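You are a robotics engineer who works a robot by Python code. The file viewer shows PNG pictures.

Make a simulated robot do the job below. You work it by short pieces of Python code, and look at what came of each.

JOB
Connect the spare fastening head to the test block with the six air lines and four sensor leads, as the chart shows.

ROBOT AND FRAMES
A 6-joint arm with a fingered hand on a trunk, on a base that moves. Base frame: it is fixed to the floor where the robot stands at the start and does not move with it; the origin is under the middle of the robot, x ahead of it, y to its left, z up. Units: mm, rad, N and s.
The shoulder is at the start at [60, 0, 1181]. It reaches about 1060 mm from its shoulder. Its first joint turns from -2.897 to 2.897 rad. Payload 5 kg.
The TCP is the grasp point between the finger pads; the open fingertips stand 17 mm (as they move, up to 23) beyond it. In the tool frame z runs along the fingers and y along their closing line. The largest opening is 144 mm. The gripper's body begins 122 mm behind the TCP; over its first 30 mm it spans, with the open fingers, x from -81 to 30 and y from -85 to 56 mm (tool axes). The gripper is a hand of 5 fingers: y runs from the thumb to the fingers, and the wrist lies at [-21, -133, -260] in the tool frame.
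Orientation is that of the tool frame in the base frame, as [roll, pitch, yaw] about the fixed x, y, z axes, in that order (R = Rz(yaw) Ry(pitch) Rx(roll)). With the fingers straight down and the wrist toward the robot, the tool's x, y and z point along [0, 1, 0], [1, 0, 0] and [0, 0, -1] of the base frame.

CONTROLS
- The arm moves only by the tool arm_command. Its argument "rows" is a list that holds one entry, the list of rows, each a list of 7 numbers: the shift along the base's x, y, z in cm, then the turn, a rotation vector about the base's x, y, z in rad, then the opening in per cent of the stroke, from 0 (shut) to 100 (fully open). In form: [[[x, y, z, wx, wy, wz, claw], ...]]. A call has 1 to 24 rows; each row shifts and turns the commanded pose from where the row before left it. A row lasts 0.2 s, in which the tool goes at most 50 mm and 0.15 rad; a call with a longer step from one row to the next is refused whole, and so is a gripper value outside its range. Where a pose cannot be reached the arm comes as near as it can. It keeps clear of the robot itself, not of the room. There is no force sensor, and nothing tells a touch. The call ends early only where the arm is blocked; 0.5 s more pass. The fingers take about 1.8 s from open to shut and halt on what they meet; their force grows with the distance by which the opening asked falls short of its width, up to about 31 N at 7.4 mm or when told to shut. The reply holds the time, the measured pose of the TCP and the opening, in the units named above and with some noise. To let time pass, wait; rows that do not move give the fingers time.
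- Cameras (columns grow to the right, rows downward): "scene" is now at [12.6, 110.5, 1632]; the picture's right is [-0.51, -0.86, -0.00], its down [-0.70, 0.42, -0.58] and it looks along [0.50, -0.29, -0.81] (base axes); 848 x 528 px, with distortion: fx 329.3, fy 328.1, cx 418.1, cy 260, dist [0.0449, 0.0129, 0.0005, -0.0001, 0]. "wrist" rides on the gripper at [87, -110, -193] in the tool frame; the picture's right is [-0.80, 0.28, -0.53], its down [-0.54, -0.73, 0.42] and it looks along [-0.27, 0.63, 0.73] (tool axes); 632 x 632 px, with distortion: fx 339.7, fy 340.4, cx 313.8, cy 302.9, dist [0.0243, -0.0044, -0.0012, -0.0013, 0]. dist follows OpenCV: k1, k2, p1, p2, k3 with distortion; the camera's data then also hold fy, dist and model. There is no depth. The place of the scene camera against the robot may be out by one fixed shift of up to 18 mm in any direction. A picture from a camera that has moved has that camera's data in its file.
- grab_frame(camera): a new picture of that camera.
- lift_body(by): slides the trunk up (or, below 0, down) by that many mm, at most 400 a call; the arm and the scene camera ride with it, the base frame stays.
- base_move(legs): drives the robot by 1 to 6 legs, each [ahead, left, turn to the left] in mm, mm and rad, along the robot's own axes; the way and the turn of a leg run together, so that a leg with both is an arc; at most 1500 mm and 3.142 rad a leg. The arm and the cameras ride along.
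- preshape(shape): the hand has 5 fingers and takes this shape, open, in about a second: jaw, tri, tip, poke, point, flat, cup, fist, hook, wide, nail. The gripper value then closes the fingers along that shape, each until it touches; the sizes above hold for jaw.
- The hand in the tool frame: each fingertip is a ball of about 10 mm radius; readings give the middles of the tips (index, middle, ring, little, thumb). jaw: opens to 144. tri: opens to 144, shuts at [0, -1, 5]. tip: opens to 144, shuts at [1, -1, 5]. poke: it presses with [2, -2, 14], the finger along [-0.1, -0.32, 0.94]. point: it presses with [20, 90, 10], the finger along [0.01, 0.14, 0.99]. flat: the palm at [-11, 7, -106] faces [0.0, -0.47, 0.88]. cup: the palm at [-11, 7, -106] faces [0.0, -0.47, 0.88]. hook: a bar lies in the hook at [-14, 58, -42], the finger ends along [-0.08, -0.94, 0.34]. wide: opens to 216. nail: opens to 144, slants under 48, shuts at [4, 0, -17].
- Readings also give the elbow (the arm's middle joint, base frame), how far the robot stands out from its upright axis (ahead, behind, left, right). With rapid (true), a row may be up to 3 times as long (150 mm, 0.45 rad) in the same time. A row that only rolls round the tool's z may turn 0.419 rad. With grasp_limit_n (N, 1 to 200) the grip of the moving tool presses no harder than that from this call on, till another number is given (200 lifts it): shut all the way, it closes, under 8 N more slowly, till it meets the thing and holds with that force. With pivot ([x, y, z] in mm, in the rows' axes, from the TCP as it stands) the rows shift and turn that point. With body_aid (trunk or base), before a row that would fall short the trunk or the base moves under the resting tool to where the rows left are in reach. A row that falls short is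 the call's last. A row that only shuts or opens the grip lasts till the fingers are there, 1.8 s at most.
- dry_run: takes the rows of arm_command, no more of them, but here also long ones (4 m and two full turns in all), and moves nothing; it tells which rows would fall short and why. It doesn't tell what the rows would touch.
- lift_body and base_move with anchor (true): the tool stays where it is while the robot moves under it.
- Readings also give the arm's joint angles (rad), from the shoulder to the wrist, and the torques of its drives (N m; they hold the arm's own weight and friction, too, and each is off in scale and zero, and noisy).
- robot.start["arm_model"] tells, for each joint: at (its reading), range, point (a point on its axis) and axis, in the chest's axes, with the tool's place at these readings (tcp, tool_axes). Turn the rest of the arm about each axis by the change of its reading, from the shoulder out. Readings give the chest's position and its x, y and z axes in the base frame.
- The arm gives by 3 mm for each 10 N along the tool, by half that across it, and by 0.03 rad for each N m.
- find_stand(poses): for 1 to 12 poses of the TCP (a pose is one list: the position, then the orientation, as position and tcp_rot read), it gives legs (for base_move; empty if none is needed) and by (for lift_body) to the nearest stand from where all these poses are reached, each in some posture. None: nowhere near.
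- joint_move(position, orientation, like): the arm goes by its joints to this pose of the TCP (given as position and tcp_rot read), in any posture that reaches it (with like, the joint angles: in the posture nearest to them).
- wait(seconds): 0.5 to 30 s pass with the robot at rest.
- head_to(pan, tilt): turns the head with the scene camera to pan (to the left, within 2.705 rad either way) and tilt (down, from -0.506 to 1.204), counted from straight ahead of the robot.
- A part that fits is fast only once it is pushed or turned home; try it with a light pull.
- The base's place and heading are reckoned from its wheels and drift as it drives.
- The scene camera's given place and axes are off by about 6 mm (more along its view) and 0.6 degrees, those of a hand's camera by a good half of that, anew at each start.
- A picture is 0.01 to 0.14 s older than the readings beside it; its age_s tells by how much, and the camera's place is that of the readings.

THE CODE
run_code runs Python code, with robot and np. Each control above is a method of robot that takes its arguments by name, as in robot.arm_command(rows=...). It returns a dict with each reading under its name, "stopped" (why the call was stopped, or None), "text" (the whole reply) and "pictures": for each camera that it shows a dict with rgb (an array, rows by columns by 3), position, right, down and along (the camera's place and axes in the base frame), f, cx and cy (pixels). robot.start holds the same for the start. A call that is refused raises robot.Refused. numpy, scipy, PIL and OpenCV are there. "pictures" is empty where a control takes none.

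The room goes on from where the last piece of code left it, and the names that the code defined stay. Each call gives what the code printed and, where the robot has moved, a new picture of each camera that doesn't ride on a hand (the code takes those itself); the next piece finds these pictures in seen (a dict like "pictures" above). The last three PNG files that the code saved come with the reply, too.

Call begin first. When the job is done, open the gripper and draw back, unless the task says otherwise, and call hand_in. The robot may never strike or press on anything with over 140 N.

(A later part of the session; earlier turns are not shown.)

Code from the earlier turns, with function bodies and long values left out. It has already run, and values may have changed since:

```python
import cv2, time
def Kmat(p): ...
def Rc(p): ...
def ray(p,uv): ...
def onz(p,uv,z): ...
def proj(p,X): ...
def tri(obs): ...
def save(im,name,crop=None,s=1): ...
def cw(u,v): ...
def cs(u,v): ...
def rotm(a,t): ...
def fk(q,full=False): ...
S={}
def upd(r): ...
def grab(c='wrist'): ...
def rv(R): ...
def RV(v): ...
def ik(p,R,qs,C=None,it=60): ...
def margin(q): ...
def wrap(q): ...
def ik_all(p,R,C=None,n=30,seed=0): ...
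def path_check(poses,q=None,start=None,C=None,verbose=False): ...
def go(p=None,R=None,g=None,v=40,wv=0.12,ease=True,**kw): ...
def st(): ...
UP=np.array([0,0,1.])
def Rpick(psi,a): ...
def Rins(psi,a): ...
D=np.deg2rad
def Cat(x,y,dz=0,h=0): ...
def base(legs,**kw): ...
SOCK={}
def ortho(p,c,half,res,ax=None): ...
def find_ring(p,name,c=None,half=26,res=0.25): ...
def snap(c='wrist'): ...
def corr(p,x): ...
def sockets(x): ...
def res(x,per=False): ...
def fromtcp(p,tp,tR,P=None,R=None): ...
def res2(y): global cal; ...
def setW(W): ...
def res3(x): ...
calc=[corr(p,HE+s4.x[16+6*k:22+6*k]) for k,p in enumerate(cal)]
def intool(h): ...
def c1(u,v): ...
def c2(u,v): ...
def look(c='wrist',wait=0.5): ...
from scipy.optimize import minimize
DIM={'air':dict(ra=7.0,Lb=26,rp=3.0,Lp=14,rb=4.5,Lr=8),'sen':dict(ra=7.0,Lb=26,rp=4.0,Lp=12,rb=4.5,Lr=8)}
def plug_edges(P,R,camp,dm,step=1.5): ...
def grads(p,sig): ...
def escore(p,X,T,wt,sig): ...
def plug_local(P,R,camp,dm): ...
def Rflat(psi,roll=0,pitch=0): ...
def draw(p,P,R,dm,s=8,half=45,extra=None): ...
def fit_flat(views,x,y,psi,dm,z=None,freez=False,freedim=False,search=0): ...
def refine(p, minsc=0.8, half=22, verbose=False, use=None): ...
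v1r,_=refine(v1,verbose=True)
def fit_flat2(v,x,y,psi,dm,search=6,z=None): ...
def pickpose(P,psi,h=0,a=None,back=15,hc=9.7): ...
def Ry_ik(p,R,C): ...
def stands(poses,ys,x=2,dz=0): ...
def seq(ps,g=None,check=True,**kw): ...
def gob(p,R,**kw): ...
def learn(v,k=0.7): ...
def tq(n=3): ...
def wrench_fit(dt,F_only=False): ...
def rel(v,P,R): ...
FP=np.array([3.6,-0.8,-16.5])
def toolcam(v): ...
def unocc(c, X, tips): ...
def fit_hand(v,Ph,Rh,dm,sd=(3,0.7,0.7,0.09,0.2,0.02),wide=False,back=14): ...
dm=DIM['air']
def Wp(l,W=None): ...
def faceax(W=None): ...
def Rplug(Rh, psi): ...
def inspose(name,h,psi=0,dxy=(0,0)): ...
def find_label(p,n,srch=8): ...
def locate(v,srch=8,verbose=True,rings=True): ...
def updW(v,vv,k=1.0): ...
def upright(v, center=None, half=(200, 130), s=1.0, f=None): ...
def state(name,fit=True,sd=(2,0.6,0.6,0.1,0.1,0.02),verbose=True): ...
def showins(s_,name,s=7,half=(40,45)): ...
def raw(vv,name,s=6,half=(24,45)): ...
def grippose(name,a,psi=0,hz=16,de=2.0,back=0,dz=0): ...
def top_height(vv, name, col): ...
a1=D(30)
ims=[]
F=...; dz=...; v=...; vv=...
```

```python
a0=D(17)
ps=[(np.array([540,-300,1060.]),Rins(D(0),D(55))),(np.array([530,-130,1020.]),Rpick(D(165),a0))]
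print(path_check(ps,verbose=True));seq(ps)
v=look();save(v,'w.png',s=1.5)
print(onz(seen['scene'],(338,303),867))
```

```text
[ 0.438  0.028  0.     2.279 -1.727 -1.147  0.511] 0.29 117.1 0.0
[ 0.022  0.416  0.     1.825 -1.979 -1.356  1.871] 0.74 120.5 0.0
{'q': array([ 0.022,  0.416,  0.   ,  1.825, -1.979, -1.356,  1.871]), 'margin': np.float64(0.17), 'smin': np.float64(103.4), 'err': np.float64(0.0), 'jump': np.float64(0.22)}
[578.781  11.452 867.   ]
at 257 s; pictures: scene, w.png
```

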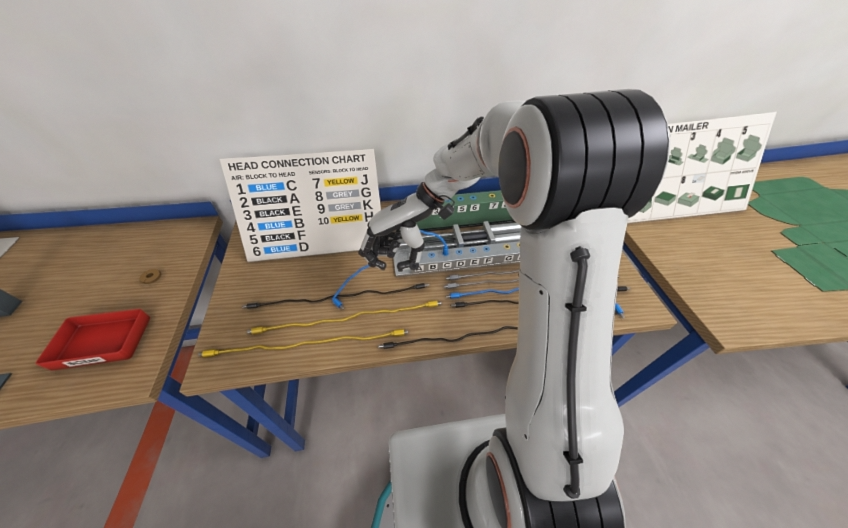

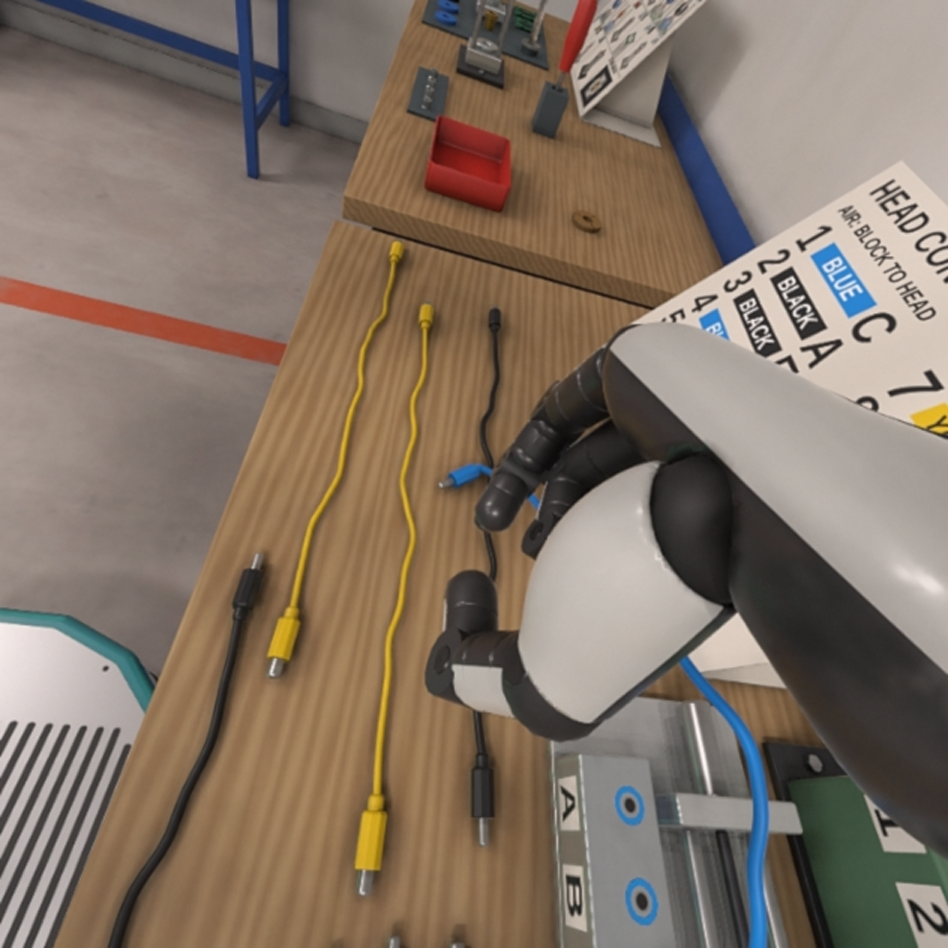

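```python
def pix(v,u,w_,s=1,z=867.3): return onz(v,((u+.5)/s-.5,(w_+.5)/s-.5),z)
A_=pix(v,451,481,1.5);B_=pix(v,481,469,1.5);psb=np.arctan2(*(A_-B_)[[1,0]]);Pb=A_;print(A_,B_,np.rad2deg(psb))
ps=[pickpose(Pb,psb,110,back=50),pickpose(Pb,psb,45,back=50)]
print(path_check(ps,verbose=True));seq(ps,v=25)
v=look();learn(v,1)
Pb,psb,sc=fit_flat2(v,Pb[0],Pb[1],psb,dm,search=8);print(Pb,np.rad2deg(psb),sc)
save(draw(v,Pb,Rflat(psb),dm),'a.png');save(v,'w.png')
```

```text
[550.755  17.805 867.3  ] [578.062  37.121 867.3  ] -144.72501093091947
[-0.37   1.091  0.     0.829 -1.902 -2.036  2.031] 0.79 53.0 0.0
[-0.37   1.184  0.     0.822 -1.96  -1.931  1.93 ] 0.79 53.3 0.0
{'q': array([-0.37 ,  1.184,  0.   ,  0.822, -1.96 , -1.931,  1.93 ]), 'margin': np.float64(0.79), 'smin': np.float64(53.0), 'err': np.float64(0.0), 'jump': np.float64(0.18)}
[550.525  19.901 867.3  ] -144.0146151177557 105.27925109425668
at 262 s; pictures: scene, a.png, w.png
```

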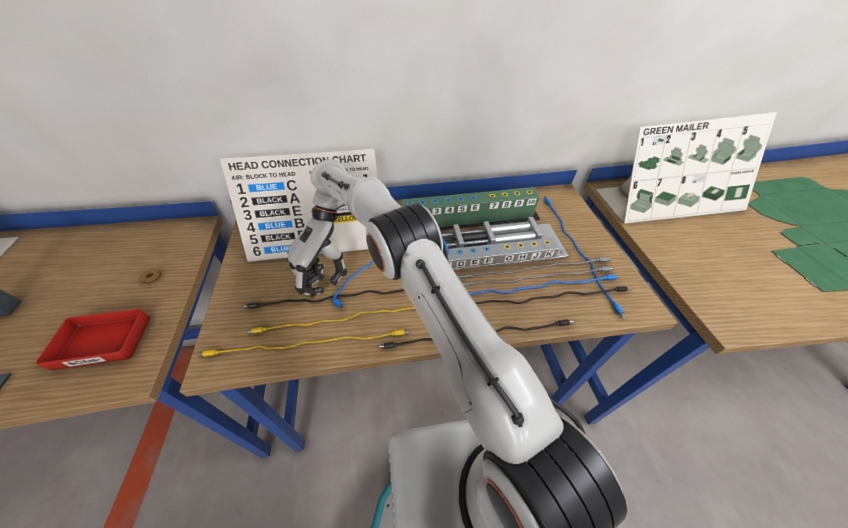

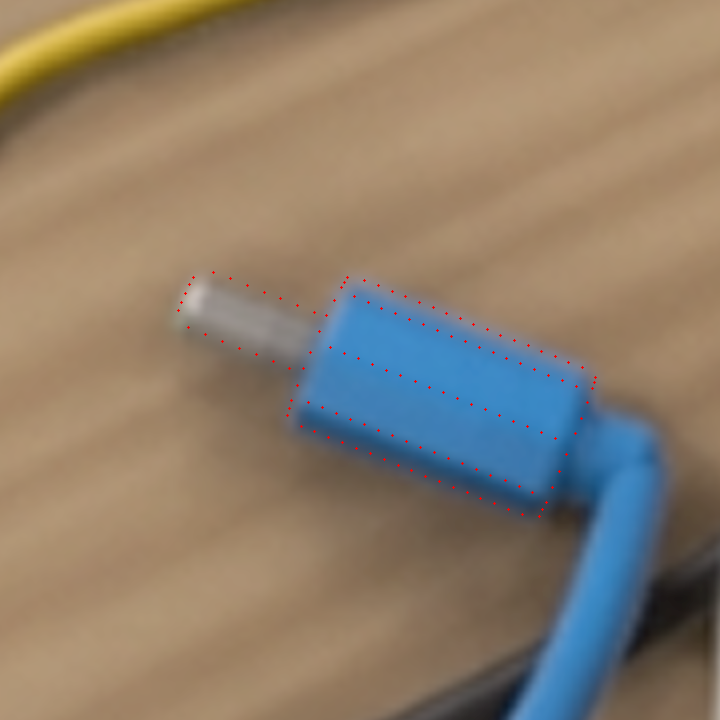

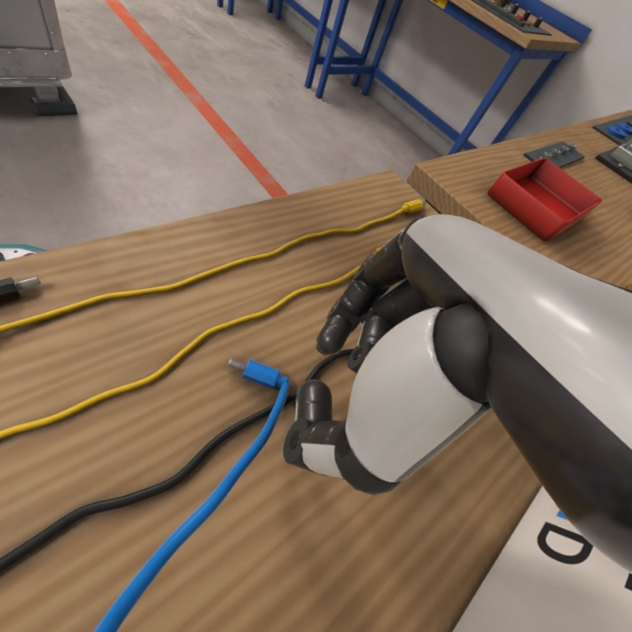

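```python
def fit6(views,P,psi,dm,pitch=0,roll=0,search=True):
    best=None
    starts=[(pitch,roll)] if not search else [(pt,rl) for pt in (0,0.25) for rl in (0,0.39)]
    for pt,rl in starts:
        th=np.array([*P,psi*20,pt*20,rl*8]);
        if search: th[2]=S['zt']+dm['ra']+ (0 if pt==0 else 0.5)
        pose=lambda t:(t[:3],Rflat(t[3]/20,t[5]/8,t[4]/20))
        for sig in (1.3,0.7,0.6):
            L=[plug_local(*pose(th),v['position'],dm) for v in views]
            def f(t):
                P_,R=pose(t);return -sum(escore(v,l[0]@R.T+P_,l[1]@R.T,l[2],sig) for v,l in zip(views,L))
            o=minimize(f,th,method='Nelder-Mead',options=dict(initial_simplex=np.vstack([th,th+np.eye(6)*0.9]),xatol=0.03,fatol=0.02,maxfev=700));th=o.x
        sc=-o.fun/sum(l[2].sum() for l in L)*100
        if best is None or sc>best[0]: best=(sc,th)
    sc,th=best
    return th[:3],th[3]/20,th[4]/20,th[5]/8,sc
va=v
p,R=pickpose(Pb,psb-D(55),50,back=45);seq([(p,R)],v=25);vb=look()
P6,ps6,pt6,rl6,sc=fit6([va,vb],Pb,psb,dm);print(P6,np.rad2deg([ps6,pt6,rl6]),sc)
save(np.hstack([draw(w_,P6,Rflat(ps6,rl6,pt6),dm) for w_ in (va,vb)]),'a.png')
```

```text
[550.782  19.015 866.497] [-142.016   -0.29    46.922] 93.34853441162896
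at 265 s; pictures: scene, a.png
```

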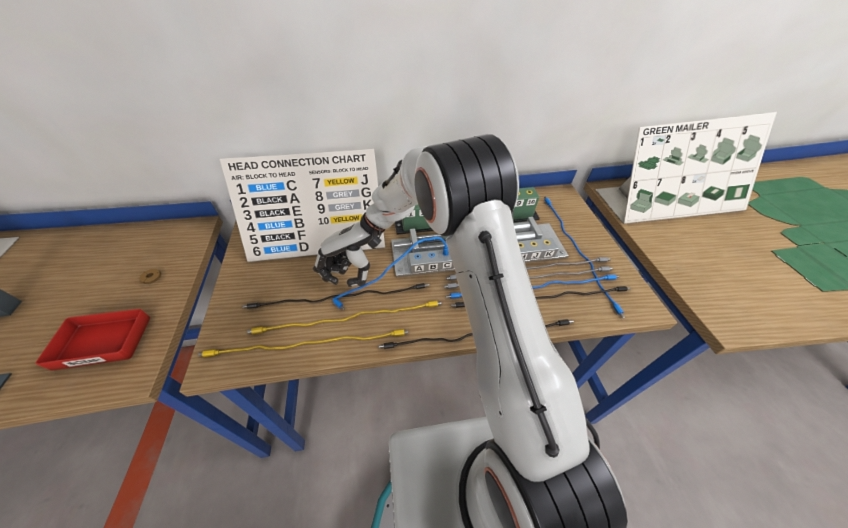

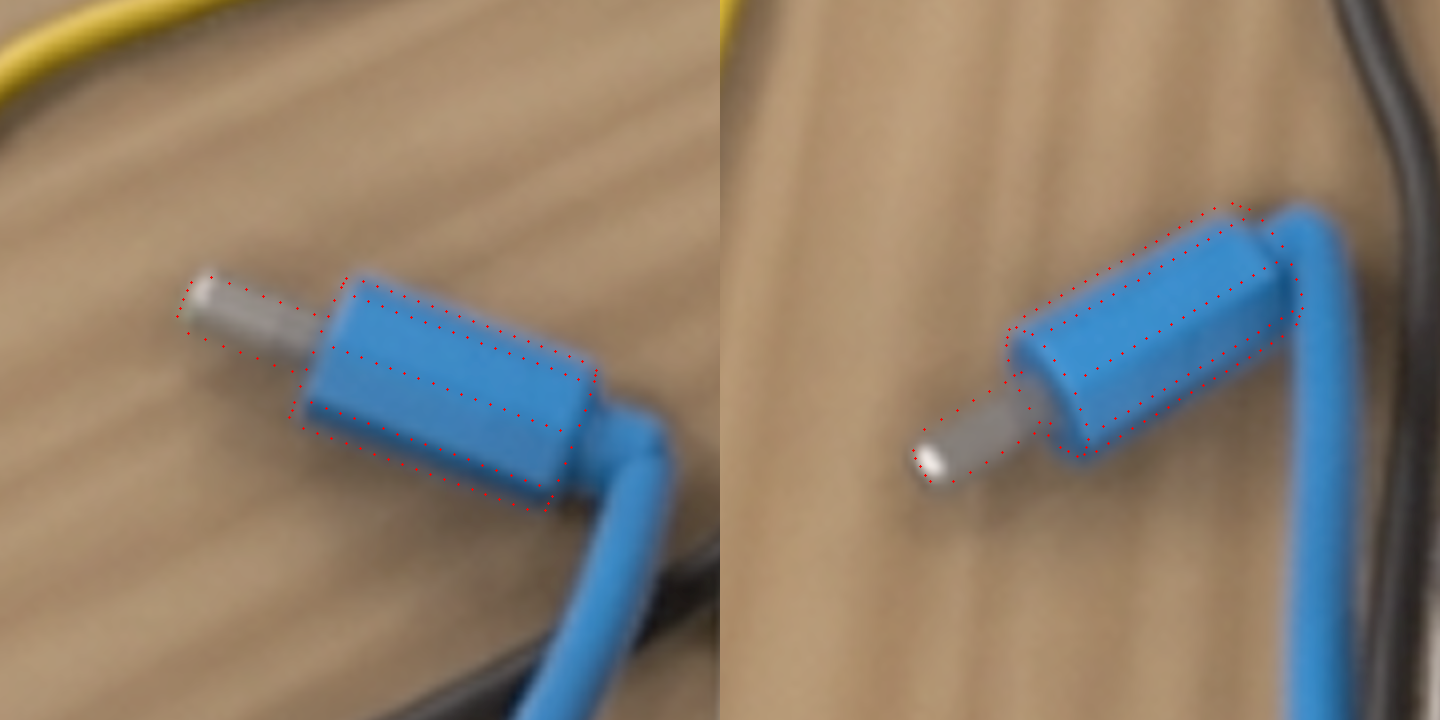

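```python
def fit_hand(v,Ph,Rh,dm,sd=(2,0.5,0.5,0.3,0.05,0.012),wide=False,back=14,nopin=False):
    c=toolcam(v);sd=np.array(sd);piv=Ph-back*Rh[:,0];sc_=np.array([1,1,1,1/8,1/20,1/20])
    def pose(t):
        t=t*sc_;R=Rh@RV([0,t[4],t[5]])@RV([t[3],0,0]);return piv+Rh@t[:3]+back*R[:,0],R
    def mk(th,sig):
        P,R=pose(th);X,T,w=plug_edges(P,R,c['position'],dm,step=1.0);k=unocc(c,X,v['tips']);Xl,Tl,w=(X[k]-P)@R,T[k]@R,w[k]
        w=w*np.where(w==0.5,0.4,1)
        def f(t):
            P,R=pose(t);return -escore(c,Xl@R.T+P,Tl@R.T,w,sig)+1.0*np.sum((t*sc_/sd)**2)
        return f
    th=np.zeros(6)
    if wide:
        f=mk(th,1.0);cand=[np.array([s,y,0,0,p*20,0]) for s in np.arange(-5,5.1,1) for y in (-2,-1,0,1,2) for p in np.arange(-0.42,0.43,0.07)]
        th=min(cand,key=lambda t:f(t)-0.8*np.sum((t*sc_/sd)**2))
    for sig in (1.0,0.6,0.6):
        f=mk(th,sig);o=minimize(f,th,method='Nelder-Mead',options=dict(initial_simplex=np.vstack([th,th+np.eye(6)*0.7]),xatol=0.02,fatol=0.01,maxfev=1000));th=o.x
    P,R=pose(th);t=th*sc_;t[3:]=np.rad2deg(t[3:])
    return P,R,t,-o.fun
def force(n=0):
    t=tq(n) if n else np.array(S['r']['joint torques'])
    return wrench_fit(t-S['t0'],True)
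def pick(P,psi,kind,back=14,side=0,g=16,N=12,a=None,lift=24):
    dm=DIM[kind];S['dm']=dm;n=np.array([np.sin(psi),-np.cos(psi),0])*side
    pp=lambda h:(lambda p,R:(p+n,R))(*pickpose(P,psi,h,back=back,a=a))
    c=path_check([pp(30),pp(0)]);assert c['margin']>0.04 and c['err']<1,c
    gob(*pp(32),g=g,v=20,grasp_limit_n=5);gob(*pp(17),v=8);v=look();learn(v,0.7);S['t0']=tq(2)
    for h in (8,4,2,0.7,-0.6,-2):
        gob(*pp(h),v=5);v=look();F=force();print(' h',h,v['tp']-pp(h)[0],F)
        if F[2]>2.5: break
    i0=draw(v,P,Rflat(psi),dm,s=6,half=40)
    if h>3:
        print('early touch');save(i0,'a.png');save(v,'w.png');return False
    go(g=0,grasp_limit_n=5);v=look();print(' shut',v['width'],v['tips'][0],v['tips'][4],force())
    mid=v['tp']+v['tR']@((v['tips'][0]+v['tips'][4])/2);nn=np.array([np.sin(psi),-np.cos(psi),0]);P1=P+nn*((mid-P)@nn)
    c=toolcam(v);Ph,Rh=rel(v,P1,Rflat(psi));Ph,Rh,t,sc=fit_hand(v,Ph,Rh,dm,sd=(3,1.5,0.05,0.03,0.003,0.1));print(' table fit',t,round(sc),Ph,Rh[:,0])
    S['Ph0'],S['Rh0']=Ph,Rh;i1=draw(c,Ph,Rh,dm,s=6,half=40)
    gob(*pp(lift),v=8);go(g=0,grasp_limit_n=N);v=look()
    P_,R_,t,sc=fit_hand(v,Ph,Rh,dm);print(' lifted',v['width'],v['tips'][0],v['tips'][4],t,round(sc));S['Ph'],S['Rh']=P_,R_
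    save(np.hstack([i0,i1,draw(toolcam(v),P_,R_,dm,s=6,half=40)]),'a.png')
    return np.linalg.norm(v['tips'][0]-v['tips'][4])>23
for z in (920,925,930,935):
    a_,b_=[ortho(v_,[735,-235,z],(25,50),0.3)[0].astype(float).mean(2) for v_ in (v1r,calc[1])];print(z,np.corrcoef(a_.ravel(),b_.ravel())[0,1])
print(tri([(v1r,(250,214)),(calc[10],(1421-1264,842-632))]))
Pb=np.array([550.7,19.4,867.3]);psb=D(-143)
seq([pickpose(Pb,psb,50,back=30)],v=25)
print(pick(Pb,psb,'air',back=13))
```

```text
920 0.41470848703556623
925 0.37333822707556236
930 0.3427806700214999
935 0.3513077779883679
(array([920.116, -43.122, 709.18 ]), [array([-0.1, -0.4]), array([-0.5, -0. ])])
 h 8 [0.186 1.052 3.906] [-1.41   0.267 11.282]
early touch
False
at 272 s; pictures: scene, a.png, w.png
```

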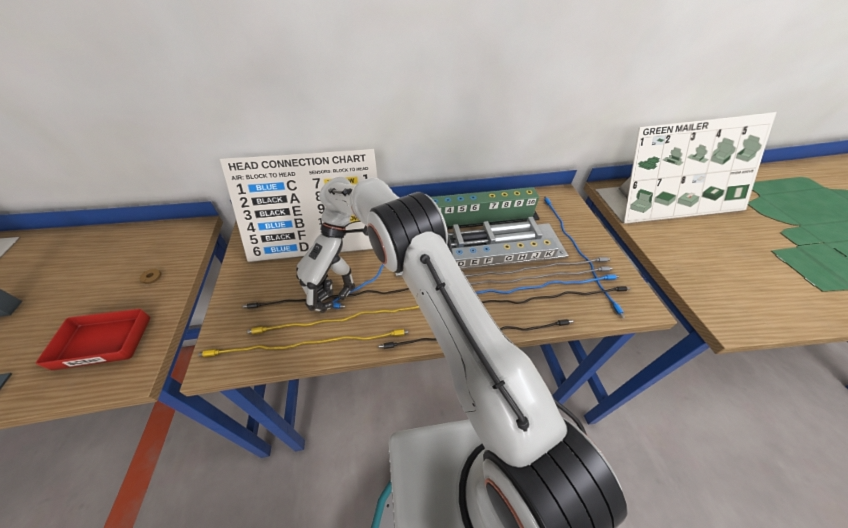

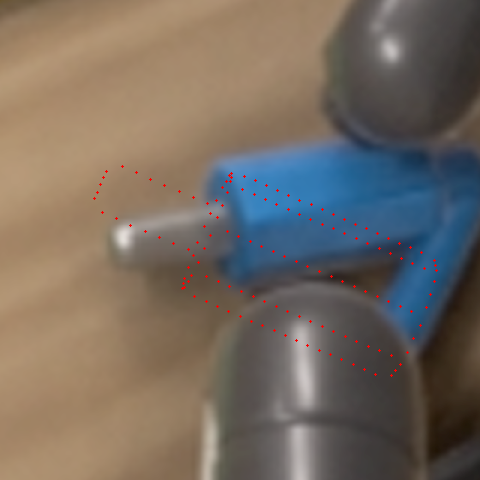

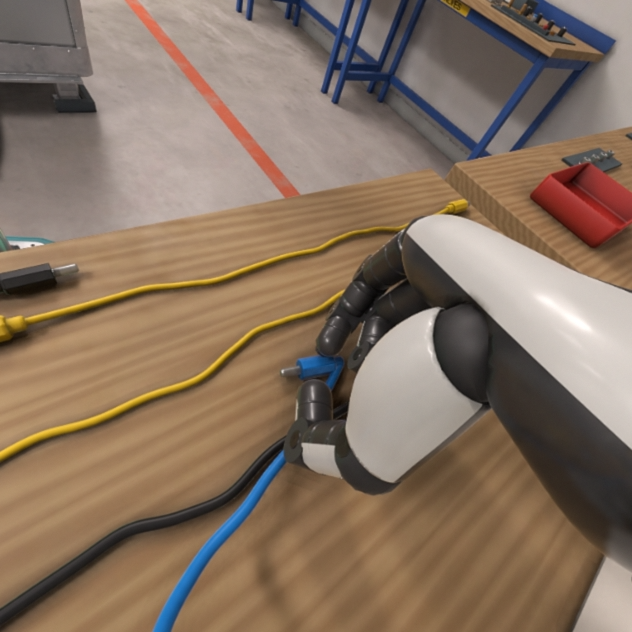

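```python
gob(*pickpose(Pb,psb,45,back=13),v=10);gob(*pickpose(Pb,psb,50,back=60),v=20);v=look()
def topmap(v,c,half=(110,90),res=0.25,z=866,grid=20):
    im,X=ortho(v,[c[0],c[1],z],half,res);im=(255*(im/255.)**0.8).astype(np.uint8).copy();H,Wd=im.shape[:2]
    for y in np.arange(np.ceil((c[1]-half[0])/grid)*grid,c[1]+half[0],grid):
        u=int(round((c[1]+half[0]-y)/res));cv2.line(im,(u,0),(u,10),(255,255,255),1);cv2.putText(im,'%d'%y,(u-16,22),0,0.42,(255,255,255),1)
        for x in np.arange(np.ceil((c[0]-half[1])/grid)*grid,c[0]+half[1],grid):
            cv2.circle(im,(u,int(round((c[0]+half[1]-x)/res))),1,(255,255,255),-1)
    for x in np.arange(np.ceil((c[0]-half[1])/grid)*grid,c[0]+half[1],grid):
        u=int(round((c[0]+half[1]-x)/res));cv2.putText(im,'%d'%x,(2,u+4),0,0.42,(255,255,255),1)
    return im
save(topmap(v,[570,0]),'a.png')
```

```text
at 276 s; pictures: scene, a.png
```

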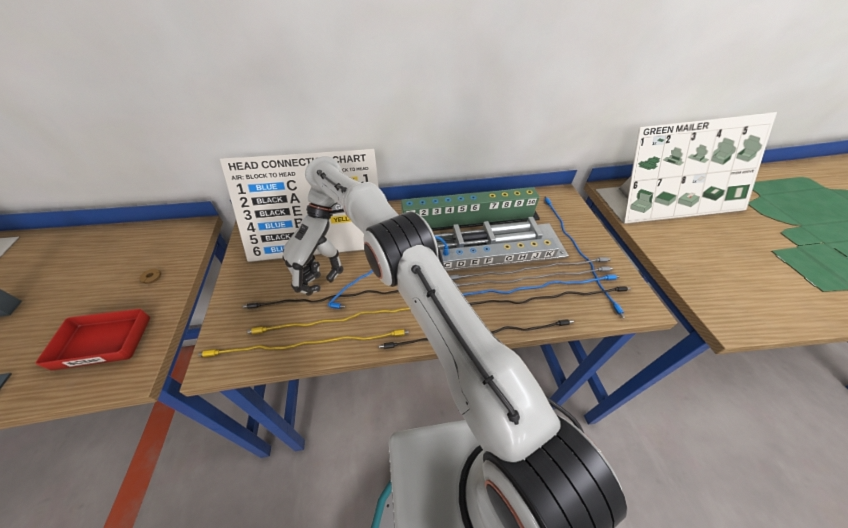

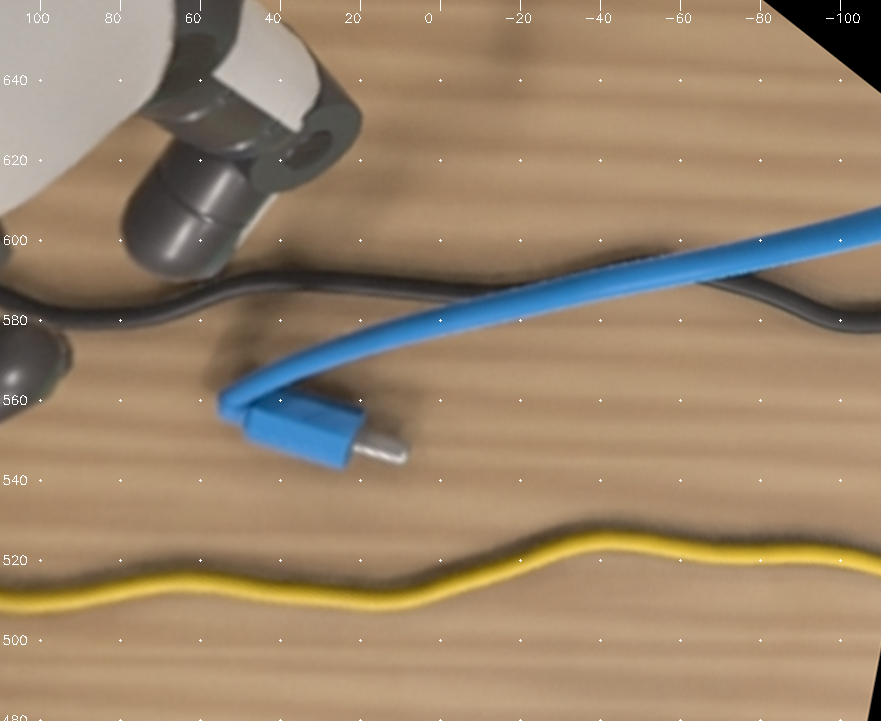

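```python
def cmask(im,col):
    f=im.astype(np.float32);r,g,b=f[...,0],f[...,1],f[...,2]
    if col=='blue': return (b>r*1.5)&(b>55)&(g>r*1.15)
    if col=='yellow': return (r>b*2.6)&(g>b*2.1)&(r>90)
    if col=='black': return (f.max(-1)<75)&(r-b<16)
    if col=='grey': return (np.abs(r-b)<0.13*r)&(r>70)
def carve(views,col,lo,hi,res=1.5):
    g=np.stack(np.meshgrid(*[np.arange(a,b,res) for a,b in zip(lo,hi)],indexing='ij'),-1).reshape(-1,3)
    for v in views:
        m=cmask(v['rgb'],col);c=(g-v['position'])@Rc(v);n=c[:,:2]/c[:,2:];r2=(n**2).sum(1);n=n*(1+v['dist'][0]*r2+v['dist'][1]*r2**2)[:,None]
        u=np.round(n[:,0]*v['f']+v['cx']).astype(int);w=np.round(n[:,1]*v['fy']+v['cy']).astype(int);ok=(u>=0)&(w>=0)&(u<m.shape[1])&(w<m.shape[0])&(c[:,2]>0)
        k=np.zeros(len(g),bool);k[ok]=m[w[ok],u[ok]];g=g[k]
    return g
va=v
ps=[(np.array([600,20,975.]),Rpick(D(160),a0)),(np.array([600,-20,1000.]),Rpick(D(130),D(5)))]
print(path_check(ps,verbose=True));seq(ps[:1],v=25);vb=look();seq(ps[1:],v=25);vc=look()
save(np.hstack([vb['rgb'],vc['rgb']]),'w.png')
g=carve([va,vc],'blue',[530,-90,862],[660,70,990])
for y in range(60,-90,-10):
    k=g[np.abs(g[:,1]-y)<1.5]
    if len(k): print(y,len(k),k.mean(0),k.std(0))
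```

```text
[-0.222  0.655  0.     1.567 -1.955 -1.133  2.013] 0.91 101.2 0.0
[-0.275  0.322  0.     1.979 -2.114 -0.468  2.096] 0.59 52.0 0.0
{'q': array([-0.275,  0.322,  0.   ,  1.979, -2.114, -0.468,  2.096]), 'margin': np.float64(0.59), 'smin': np.float64(52.0), 'err': np.float64(0.0), 'jump': np.float64(0.13)}
50 106 [560.255  50.137 867.745] [2.61  0.741 3.95 ]
40 397 [560.521  39.733 873.664] [5.477 0.75  7.412]
30 217 [560.781  30.    879.316] [ 8.489  0.    11.282]
20 309 [564.233  20.34  888.728] [10.167  0.745 14.58 ]
10 164 [575.348   9.75  906.89 ] [ 6.184  0.75  13.129]
0 29 [586.224   0.    899.81 ] [1.343 0.    4.101]
-10 54 [589.889  -9.778 904.278] [1.41  0.749 3.874]
-20 52 [593.202 -20.279 908.038] [1.412 0.749 4.071]
-30 28 [596.321 -30.    912.089] [1.351 0.    4.075]
-40 56 [599.455 -39.75  917.848] [1.471 0.75  4.098]
-50 41 [602.256 -50.122 920.024] [1.321 0.739 3.482]
at 281 s; pictures: scene, w.png
```

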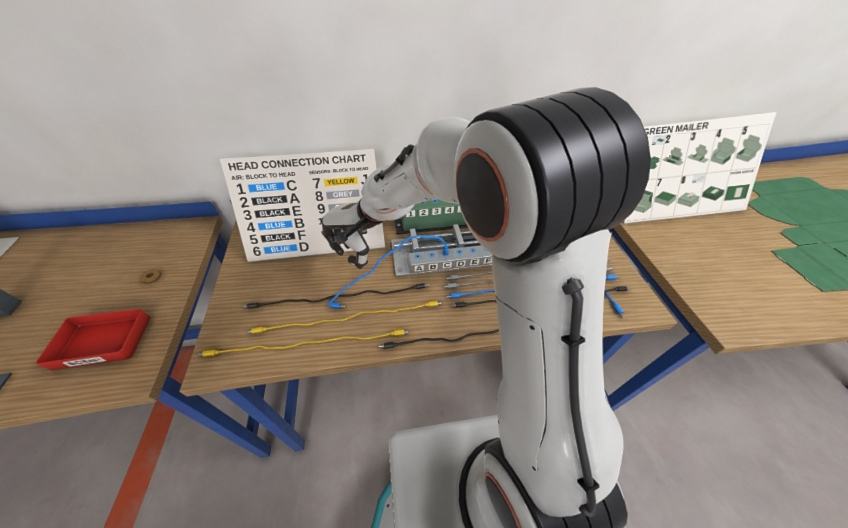

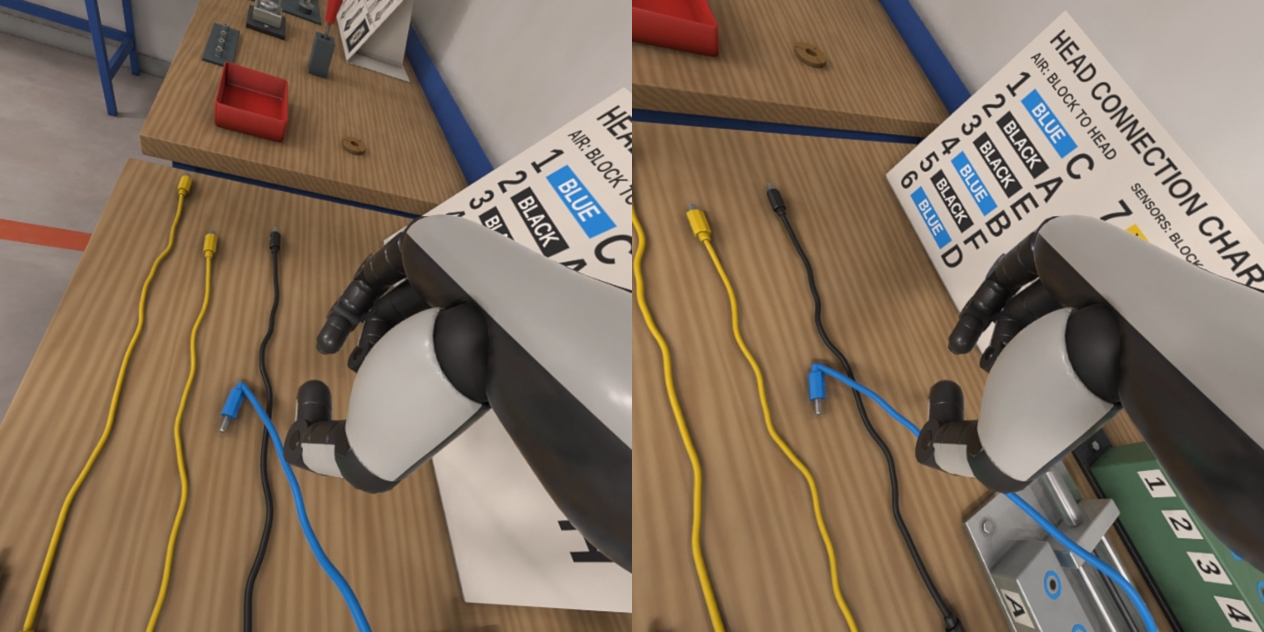

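```python
def mvbase(y,x=None):
    cur=S['r']['robot x, y, heading'];h=cur[2];d=np.array([(2 if x is None else x)-cur[0],y-cur[1]])
    b,br=S['b'].copy(),S['br'].copy()
    r=base([[float(d[0]*np.cos(h)+d[1]*np.sin(h)),float(-d[0]*np.sin(h)+d[1]*np.cos(h)),float(-h)]]);S['b']=np.zeros(3);S['br']=np.zeros(3);return r
go([560,-150,1060],Rpick(D(130),D(5)))
mvbase(-20)
Pc=np.array([578.5,16.5,890.5])
def cpose(P,psi,a,h=0):
    R=Rpick(psi,a);return np.array(P)+[0,0,h+2]-R@FP,R
ps=[cpose(Pc+[15,-40,0],D(113),D(-8),75)]
print(path_check(ps+[cpose(Pc,D(113),D(-8))],verbose=True));seq(ps,v=25);va=look();learn(va,1)
seq([cpose(Pc+[10,-35,0],D(165),D(5),75)],v=25);vb=look()
g=carve([va,vb],'blue',[570,-30,880],[620,30,930],1.0)
for y in range(25,-30,-5):
    k=g[np.abs(g[:,1]-y)<1]
    if len(k): print(y,len(k),k.mean(0),k.std(0))
save(np.hstack([va['rgb'],vb['rgb']]),'w.png')
```

```text
[3.8, -16.3, -0.005]
[ 0.126  0.249  0.     2.236 -1.625 -0.246  1.243] 0.33 25.4 0.0
[ 0.028  0.405  0.     2.288 -0.594 -0.288  0.295] 0.28 32.3 0.0
{'q': array([ 0.028,  0.405,  0.   ,  2.288, -0.594, -0.288,  0.295]), 'margin': np.float64(0.28), 'smin': np.float64(23.6), 'err': np.float64(0.0), 'jump': np.float64(0.37)}
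25 190 [577.484  25.    892.095] [4.495 0.    6.89 ]
20 203 [580.025  20.    894.778] [5.268 0.    8.869]
15 209 [583.005  15.    897.392] [5.989 0.    9.589]
10 213 [585.737  10.    899.62 ] [ 6.811  0.    10.958]
5 239 [588.188   5.    901.632] [ 7.234  0.    11.86 ]
0 273 [590.253   0.    903.418] [ 8.015  0.    13.334]
-5 286 [592.304  -5.    904.538] [ 8.091  0.    13.837]
-10 291 [594.643 -10.    904.773] [ 8.28   0.    13.986]
-15 235 [594.57  -15.    908.957] [ 6.911  0.    12.034]
-20 138 [592.754 -20.    916.181] [4.486 0.    8.269]
-25 40 [591.55  -25.    921.875] [2.323 0.    4.833]
at 291 s; pictures: scene, w.png
```

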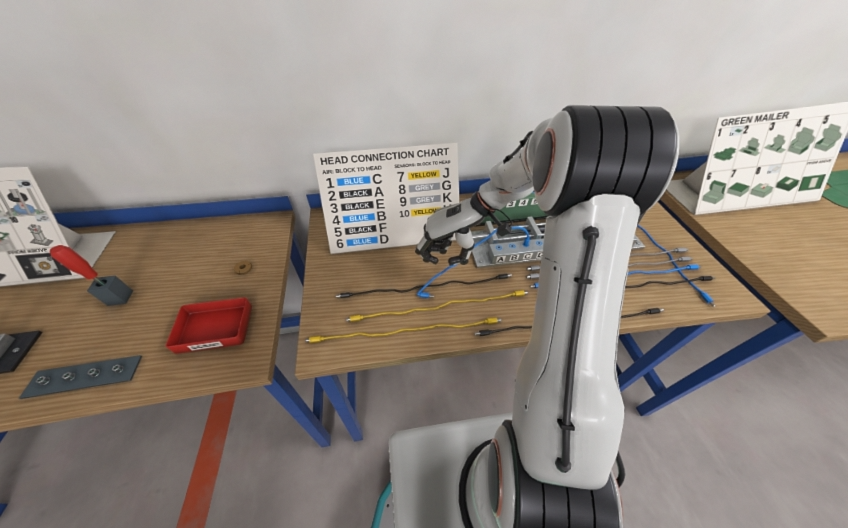

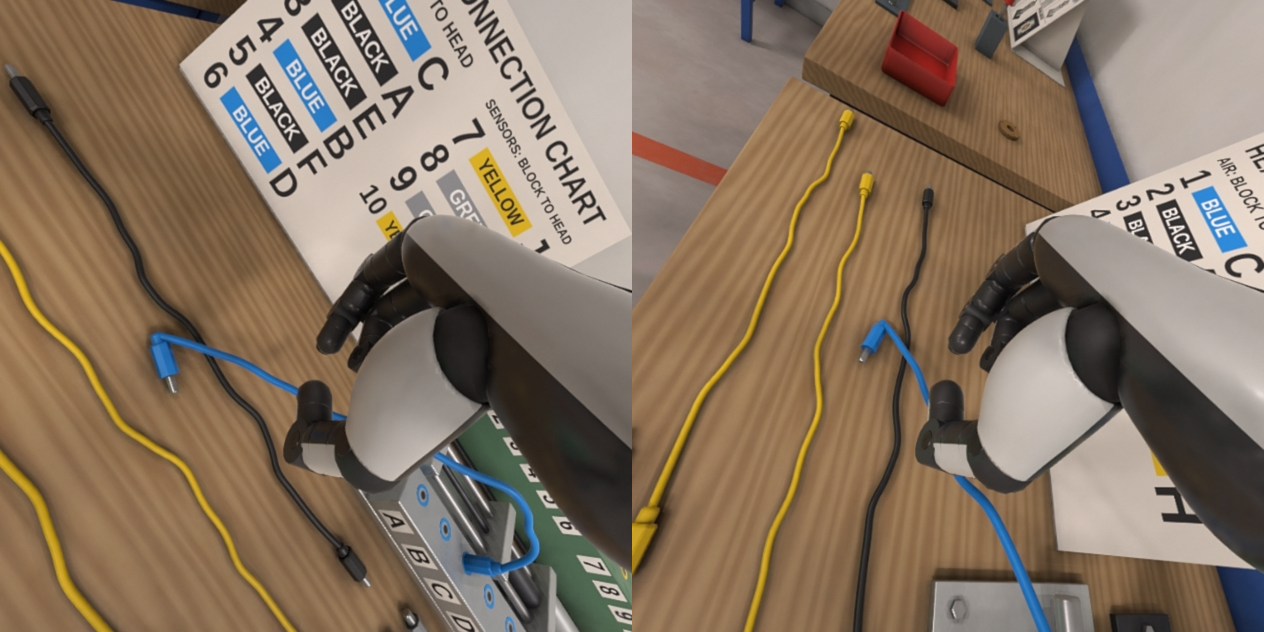

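```python
k=g[(np.abs(g[:,1]-16.5)<1.1)&(np.abs(g[:,2]-891)<1.1)];print(k.mean(0));Pc=np.array([k[:,0].mean(),16.5,890.5])
psc=D(126);ac=D(0)
print(path_check([cpose(Pc,psc,ac,50),cpose(Pc,psc,ac),cpose(Pc+[-15,45,30],psc,ac)],verbose=True))
gob(*cpose(Pc,psc,ac,50),v=20);gob(*cpose(Pc,psc,ac,20),v=10);v=look();learn(v);gob(*cpose(Pc,psc,ac,0),v=6);v=look()
i0=draw(toolcam(v),FP+[8,0,0],np.eye(3),dm,s=4,half=70)
go(g=0,grasp_limit_n=6);v=look();print(v['width'],v['tips'][0],v['tips'][4]);i1=draw(toolcam(v),FP+[8,0,0],np.eye(3),dm,s=4,half=70)
gob(*cpose(Pc+[-8,22,60],psc,ac),v=10);v=look(wait=1.5);print(v['width'],v['tips'][0],v['tips'][4]);i2=draw(toolcam(v),FP+[8,0,0],np.eye(3),dm,s=4,half=70)
save(np.hstack([i0,i1,i2]),'a.png')
```

```text
[584.812  16.521 891.021]
[ 0.155  0.36   0.     2.161 -1.701 -0.531  1.327] 0.4 56.0 0.0
[ 0.155  0.48   0.     2.154 -1.475 -0.511  1.065] 0.41 52.1 0.0
[ 0.053  0.37   0.     2.222 -1.5   -0.453  1.157] 0.34 46.5 0.0
{'q': array([ 0.053,  0.37 ,  0.   ,  2.222, -1.5  , -0.453,  1.157]), 'margin': np.float64(0.34), 'smin': np.float64(46.5), 'err': np.float64(0.0), 'jump': np.float64(0.13)}
0.0 [  4.4   9.4 -15.1] [  3.2 -14.1 -16.6]
0.0 [  4.4   9.4 -15.1] [  3.2 -14.1 -16.6]
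at 304 s; pictures: scene, a.png
```

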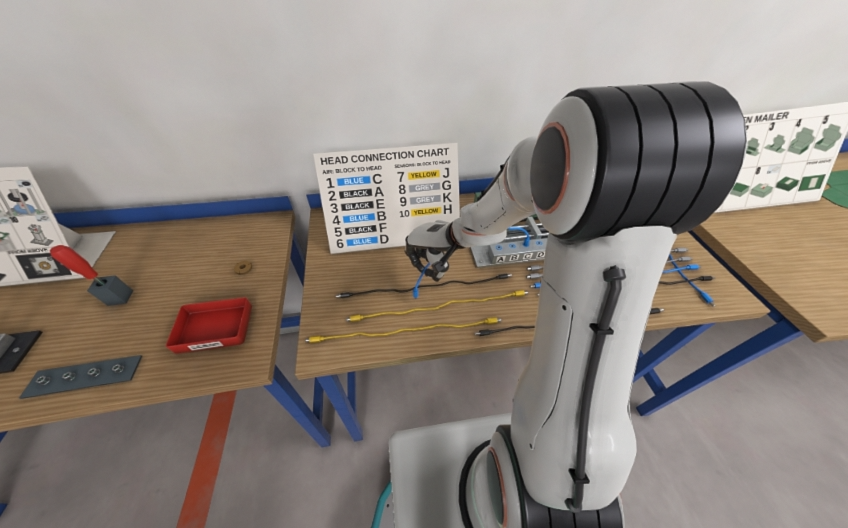

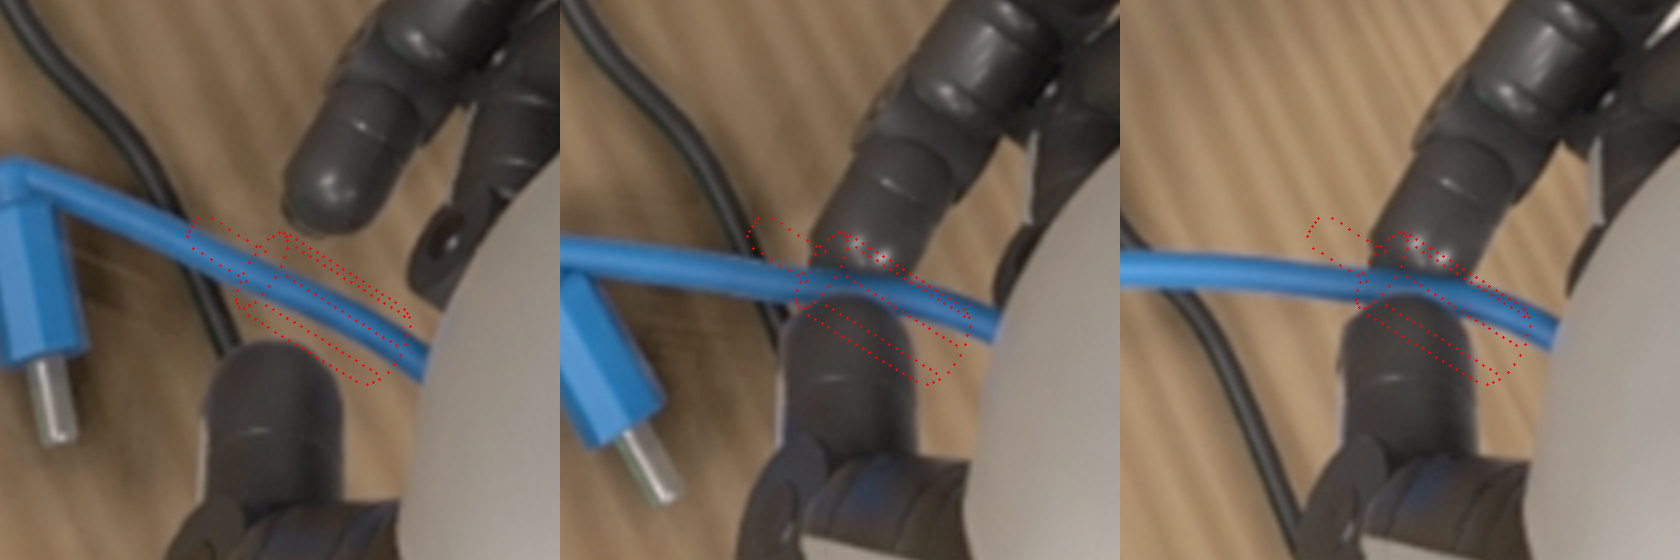

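```python
save(v,'w.png',(100,220,420,540),3)
s_=grab('scene');save(s_,'a.png',(360,220,500,330),7)
```

```text
at 305 s; pictures: w.png, a.png
```

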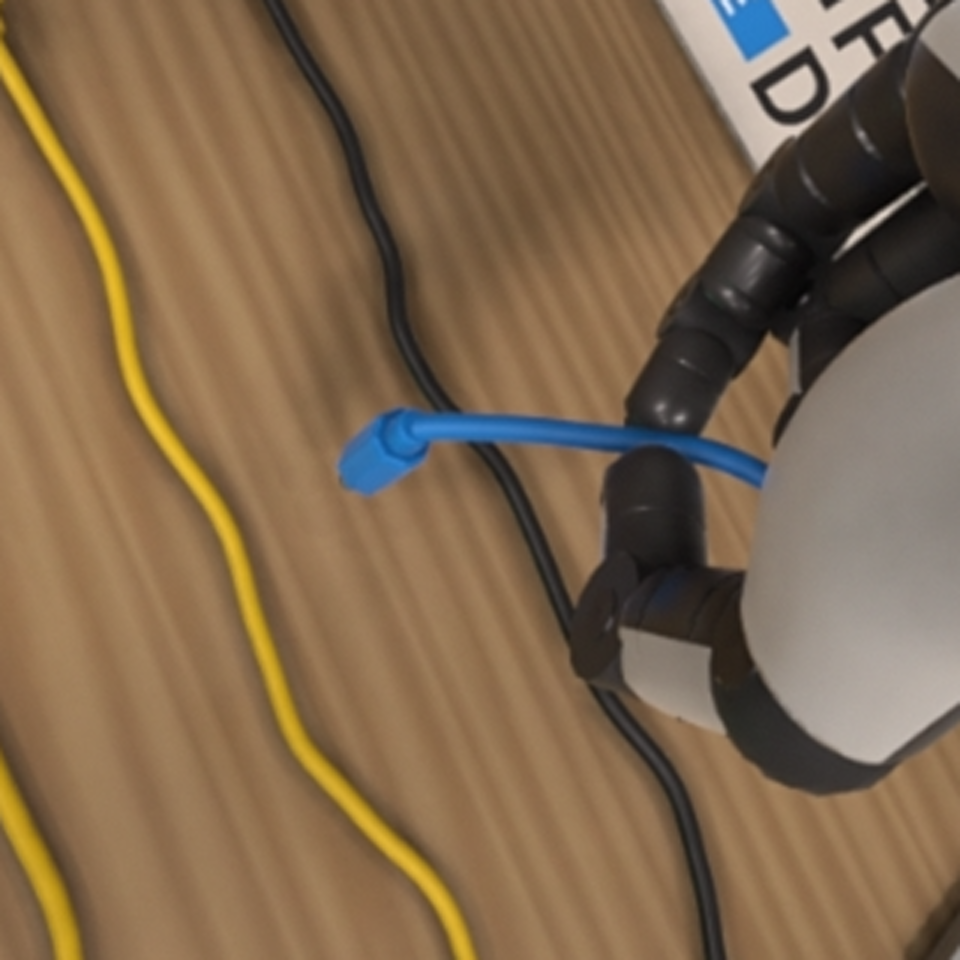

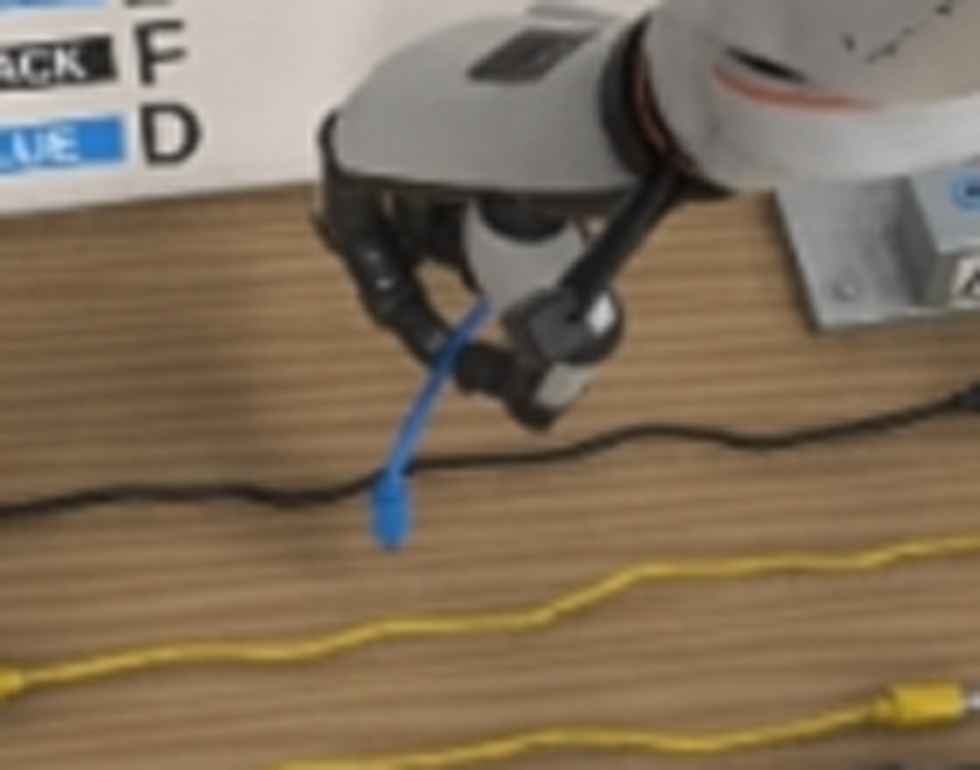

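```python
q_=onz(s_,[(337,296),(512,275),(305,341),(500,321),(346,321),(529,293),(474,335),(664,310)],867);print(q_,[np.linalg.norm(q_[i]-q_[i+1]) for i in (0,2,4,6)])
print(tri([(v,(234,363)),(s_,(416,288.6))]),tri([(v,(219,377)),(s_,(416,297))]))
print(v['tp']+v['tR']@FP)
save(s_,'a.png',(380,180,580,330),5);save(v,'w.png')
```

```text
[[ 606.635  271.234  867.   ]
 [ 603.975 -245.651  867.   ]
 [ 478.192  349.921  867.   ]
 [ 457.551 -160.375  867.   ]
 [ 520.541  246.823  867.   ]
 [ 533.514 -270.878  867.   ]
 [ 427.6    -80.714  867.   ]
 [ 428.056 -603.2    867.   ]] [np.float64(516.8922877524676), np.float64(510.71368983082573), np.float64(517.8634377816729), np.float64(522.4856198737856)]
(array([501.969,  59.02 , 998.158]), [array([ 0.8, -1.8]), array([0.3, 0.2])]) (array([511.544,  59.506, 951.553]), [array([-0.7,  2.4]), array([-0.4, -0.3])])
[577.298  37.194 952.73 ]
at 305 s; pictures: a.png, w.png
```

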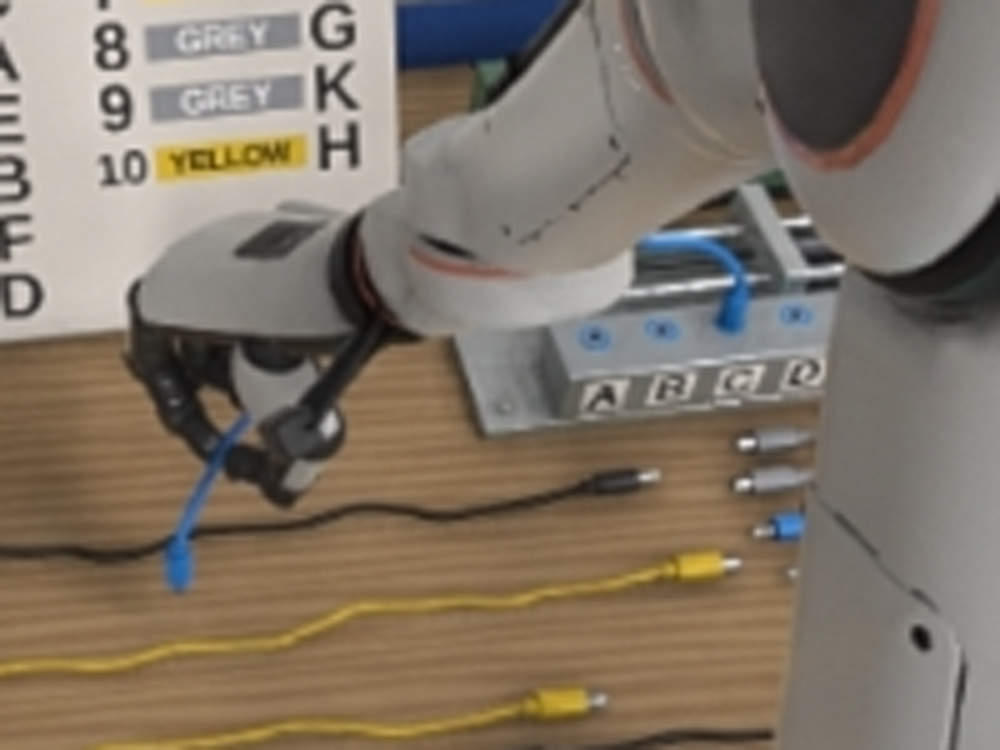

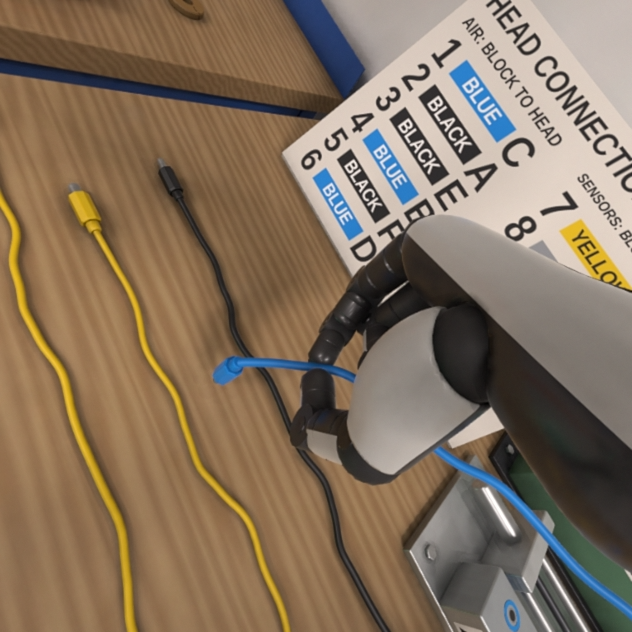

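```python
pin=v['tp']+v['tR']@(FP+[0,-1.5,2])
d=ray(v,(234,363));o=v['position']
for t in range(200,270,8): X=o+t*d;print(t,X-pin,np.linalg.norm(X-pin))
psc=D(100)
ps=[cpose([672,50,965],psc,ac),cpose([672,50,945],psc,ac),cpose([690,14,885],psc,ac)]
print(path_check(ps,verbose=True))
```

```text
200 [-54.346  27.314   5.592] 61.07988261056818
208 [-50.851  28.201  -1.55 ] 58.168335807083096
216 [-47.357  29.088  -8.692] 56.25263123988399
224 [-43.863  29.975 -15.833] 55.436105132442044
232 [-40.369  30.862 -22.975] 55.76706001843701
240 [-36.875  31.749 -30.117] 57.22559055129748
248 [-33.38   32.636 -37.259] 59.729150712106616
256 [-29.886  33.523 -44.4  ] 63.153580069813444
264 [-26.392  34.41  -51.542] 67.35857708175789
[-0.036  0.408  0.     1.999 -2.348 -0.145  2.312] 0.51 16.5 0.0
[-0.036  0.448  0.     2.001 -2.057 -0.114  2.003] 0.56 12.2 0.0
[ 0.038  0.61   0.     1.931 -1.254 -0.156  1.158] 0.63 16.0 0.0
{'q': array([ 0.038,  0.61 ,  0.   ,  1.931, -1.254, -0.156,  1.158]), 'margin': np.float64(0.41), 'smin': np.float64(12.1), 'err': np.float64(0.0), 'jump': np.float64(0.42)}
at 305 s; pictures: none, as the robot has not moved
```

```python
psc=D(128)
ps=[cpose([690,45,950],psc,ac),cpose([690,45,927],psc,ac)]
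arc=[cpose([690+0.57*47*np.sin(t),45-0.82*47*np.sin(t),927-47*(1-np.cos(t))*0.92],psc,ac) for t in np.linspace(0.2,1.57,6)]
print(path_check(ps+arc,verbose=False))
gob(*ps[0],v=12);look(wait=2);gob(*ps[1],v=5);v=look();ims=[v['rgb'][250:500,120:370]]
for i,(p,R) in enumerate(arc):
    gob(p,R,v=6)
    if i in (1,3,5): v=look();ims.append(v['rgb'][250:500,120:370])
save(np.hstack(ims),'a.png',s=1.8)
```

```text
{'q': array([ 0.141,  0.746,  0.   ,  1.678, -1.869, -0.585,  1.527]), 'margin': np.float64(0.47), 'smin': np.float64(55.0), 'err': np.float64(0.0), 'jump': np.float64(0.1)}
at 322 s; pictures: scene, a.png
```

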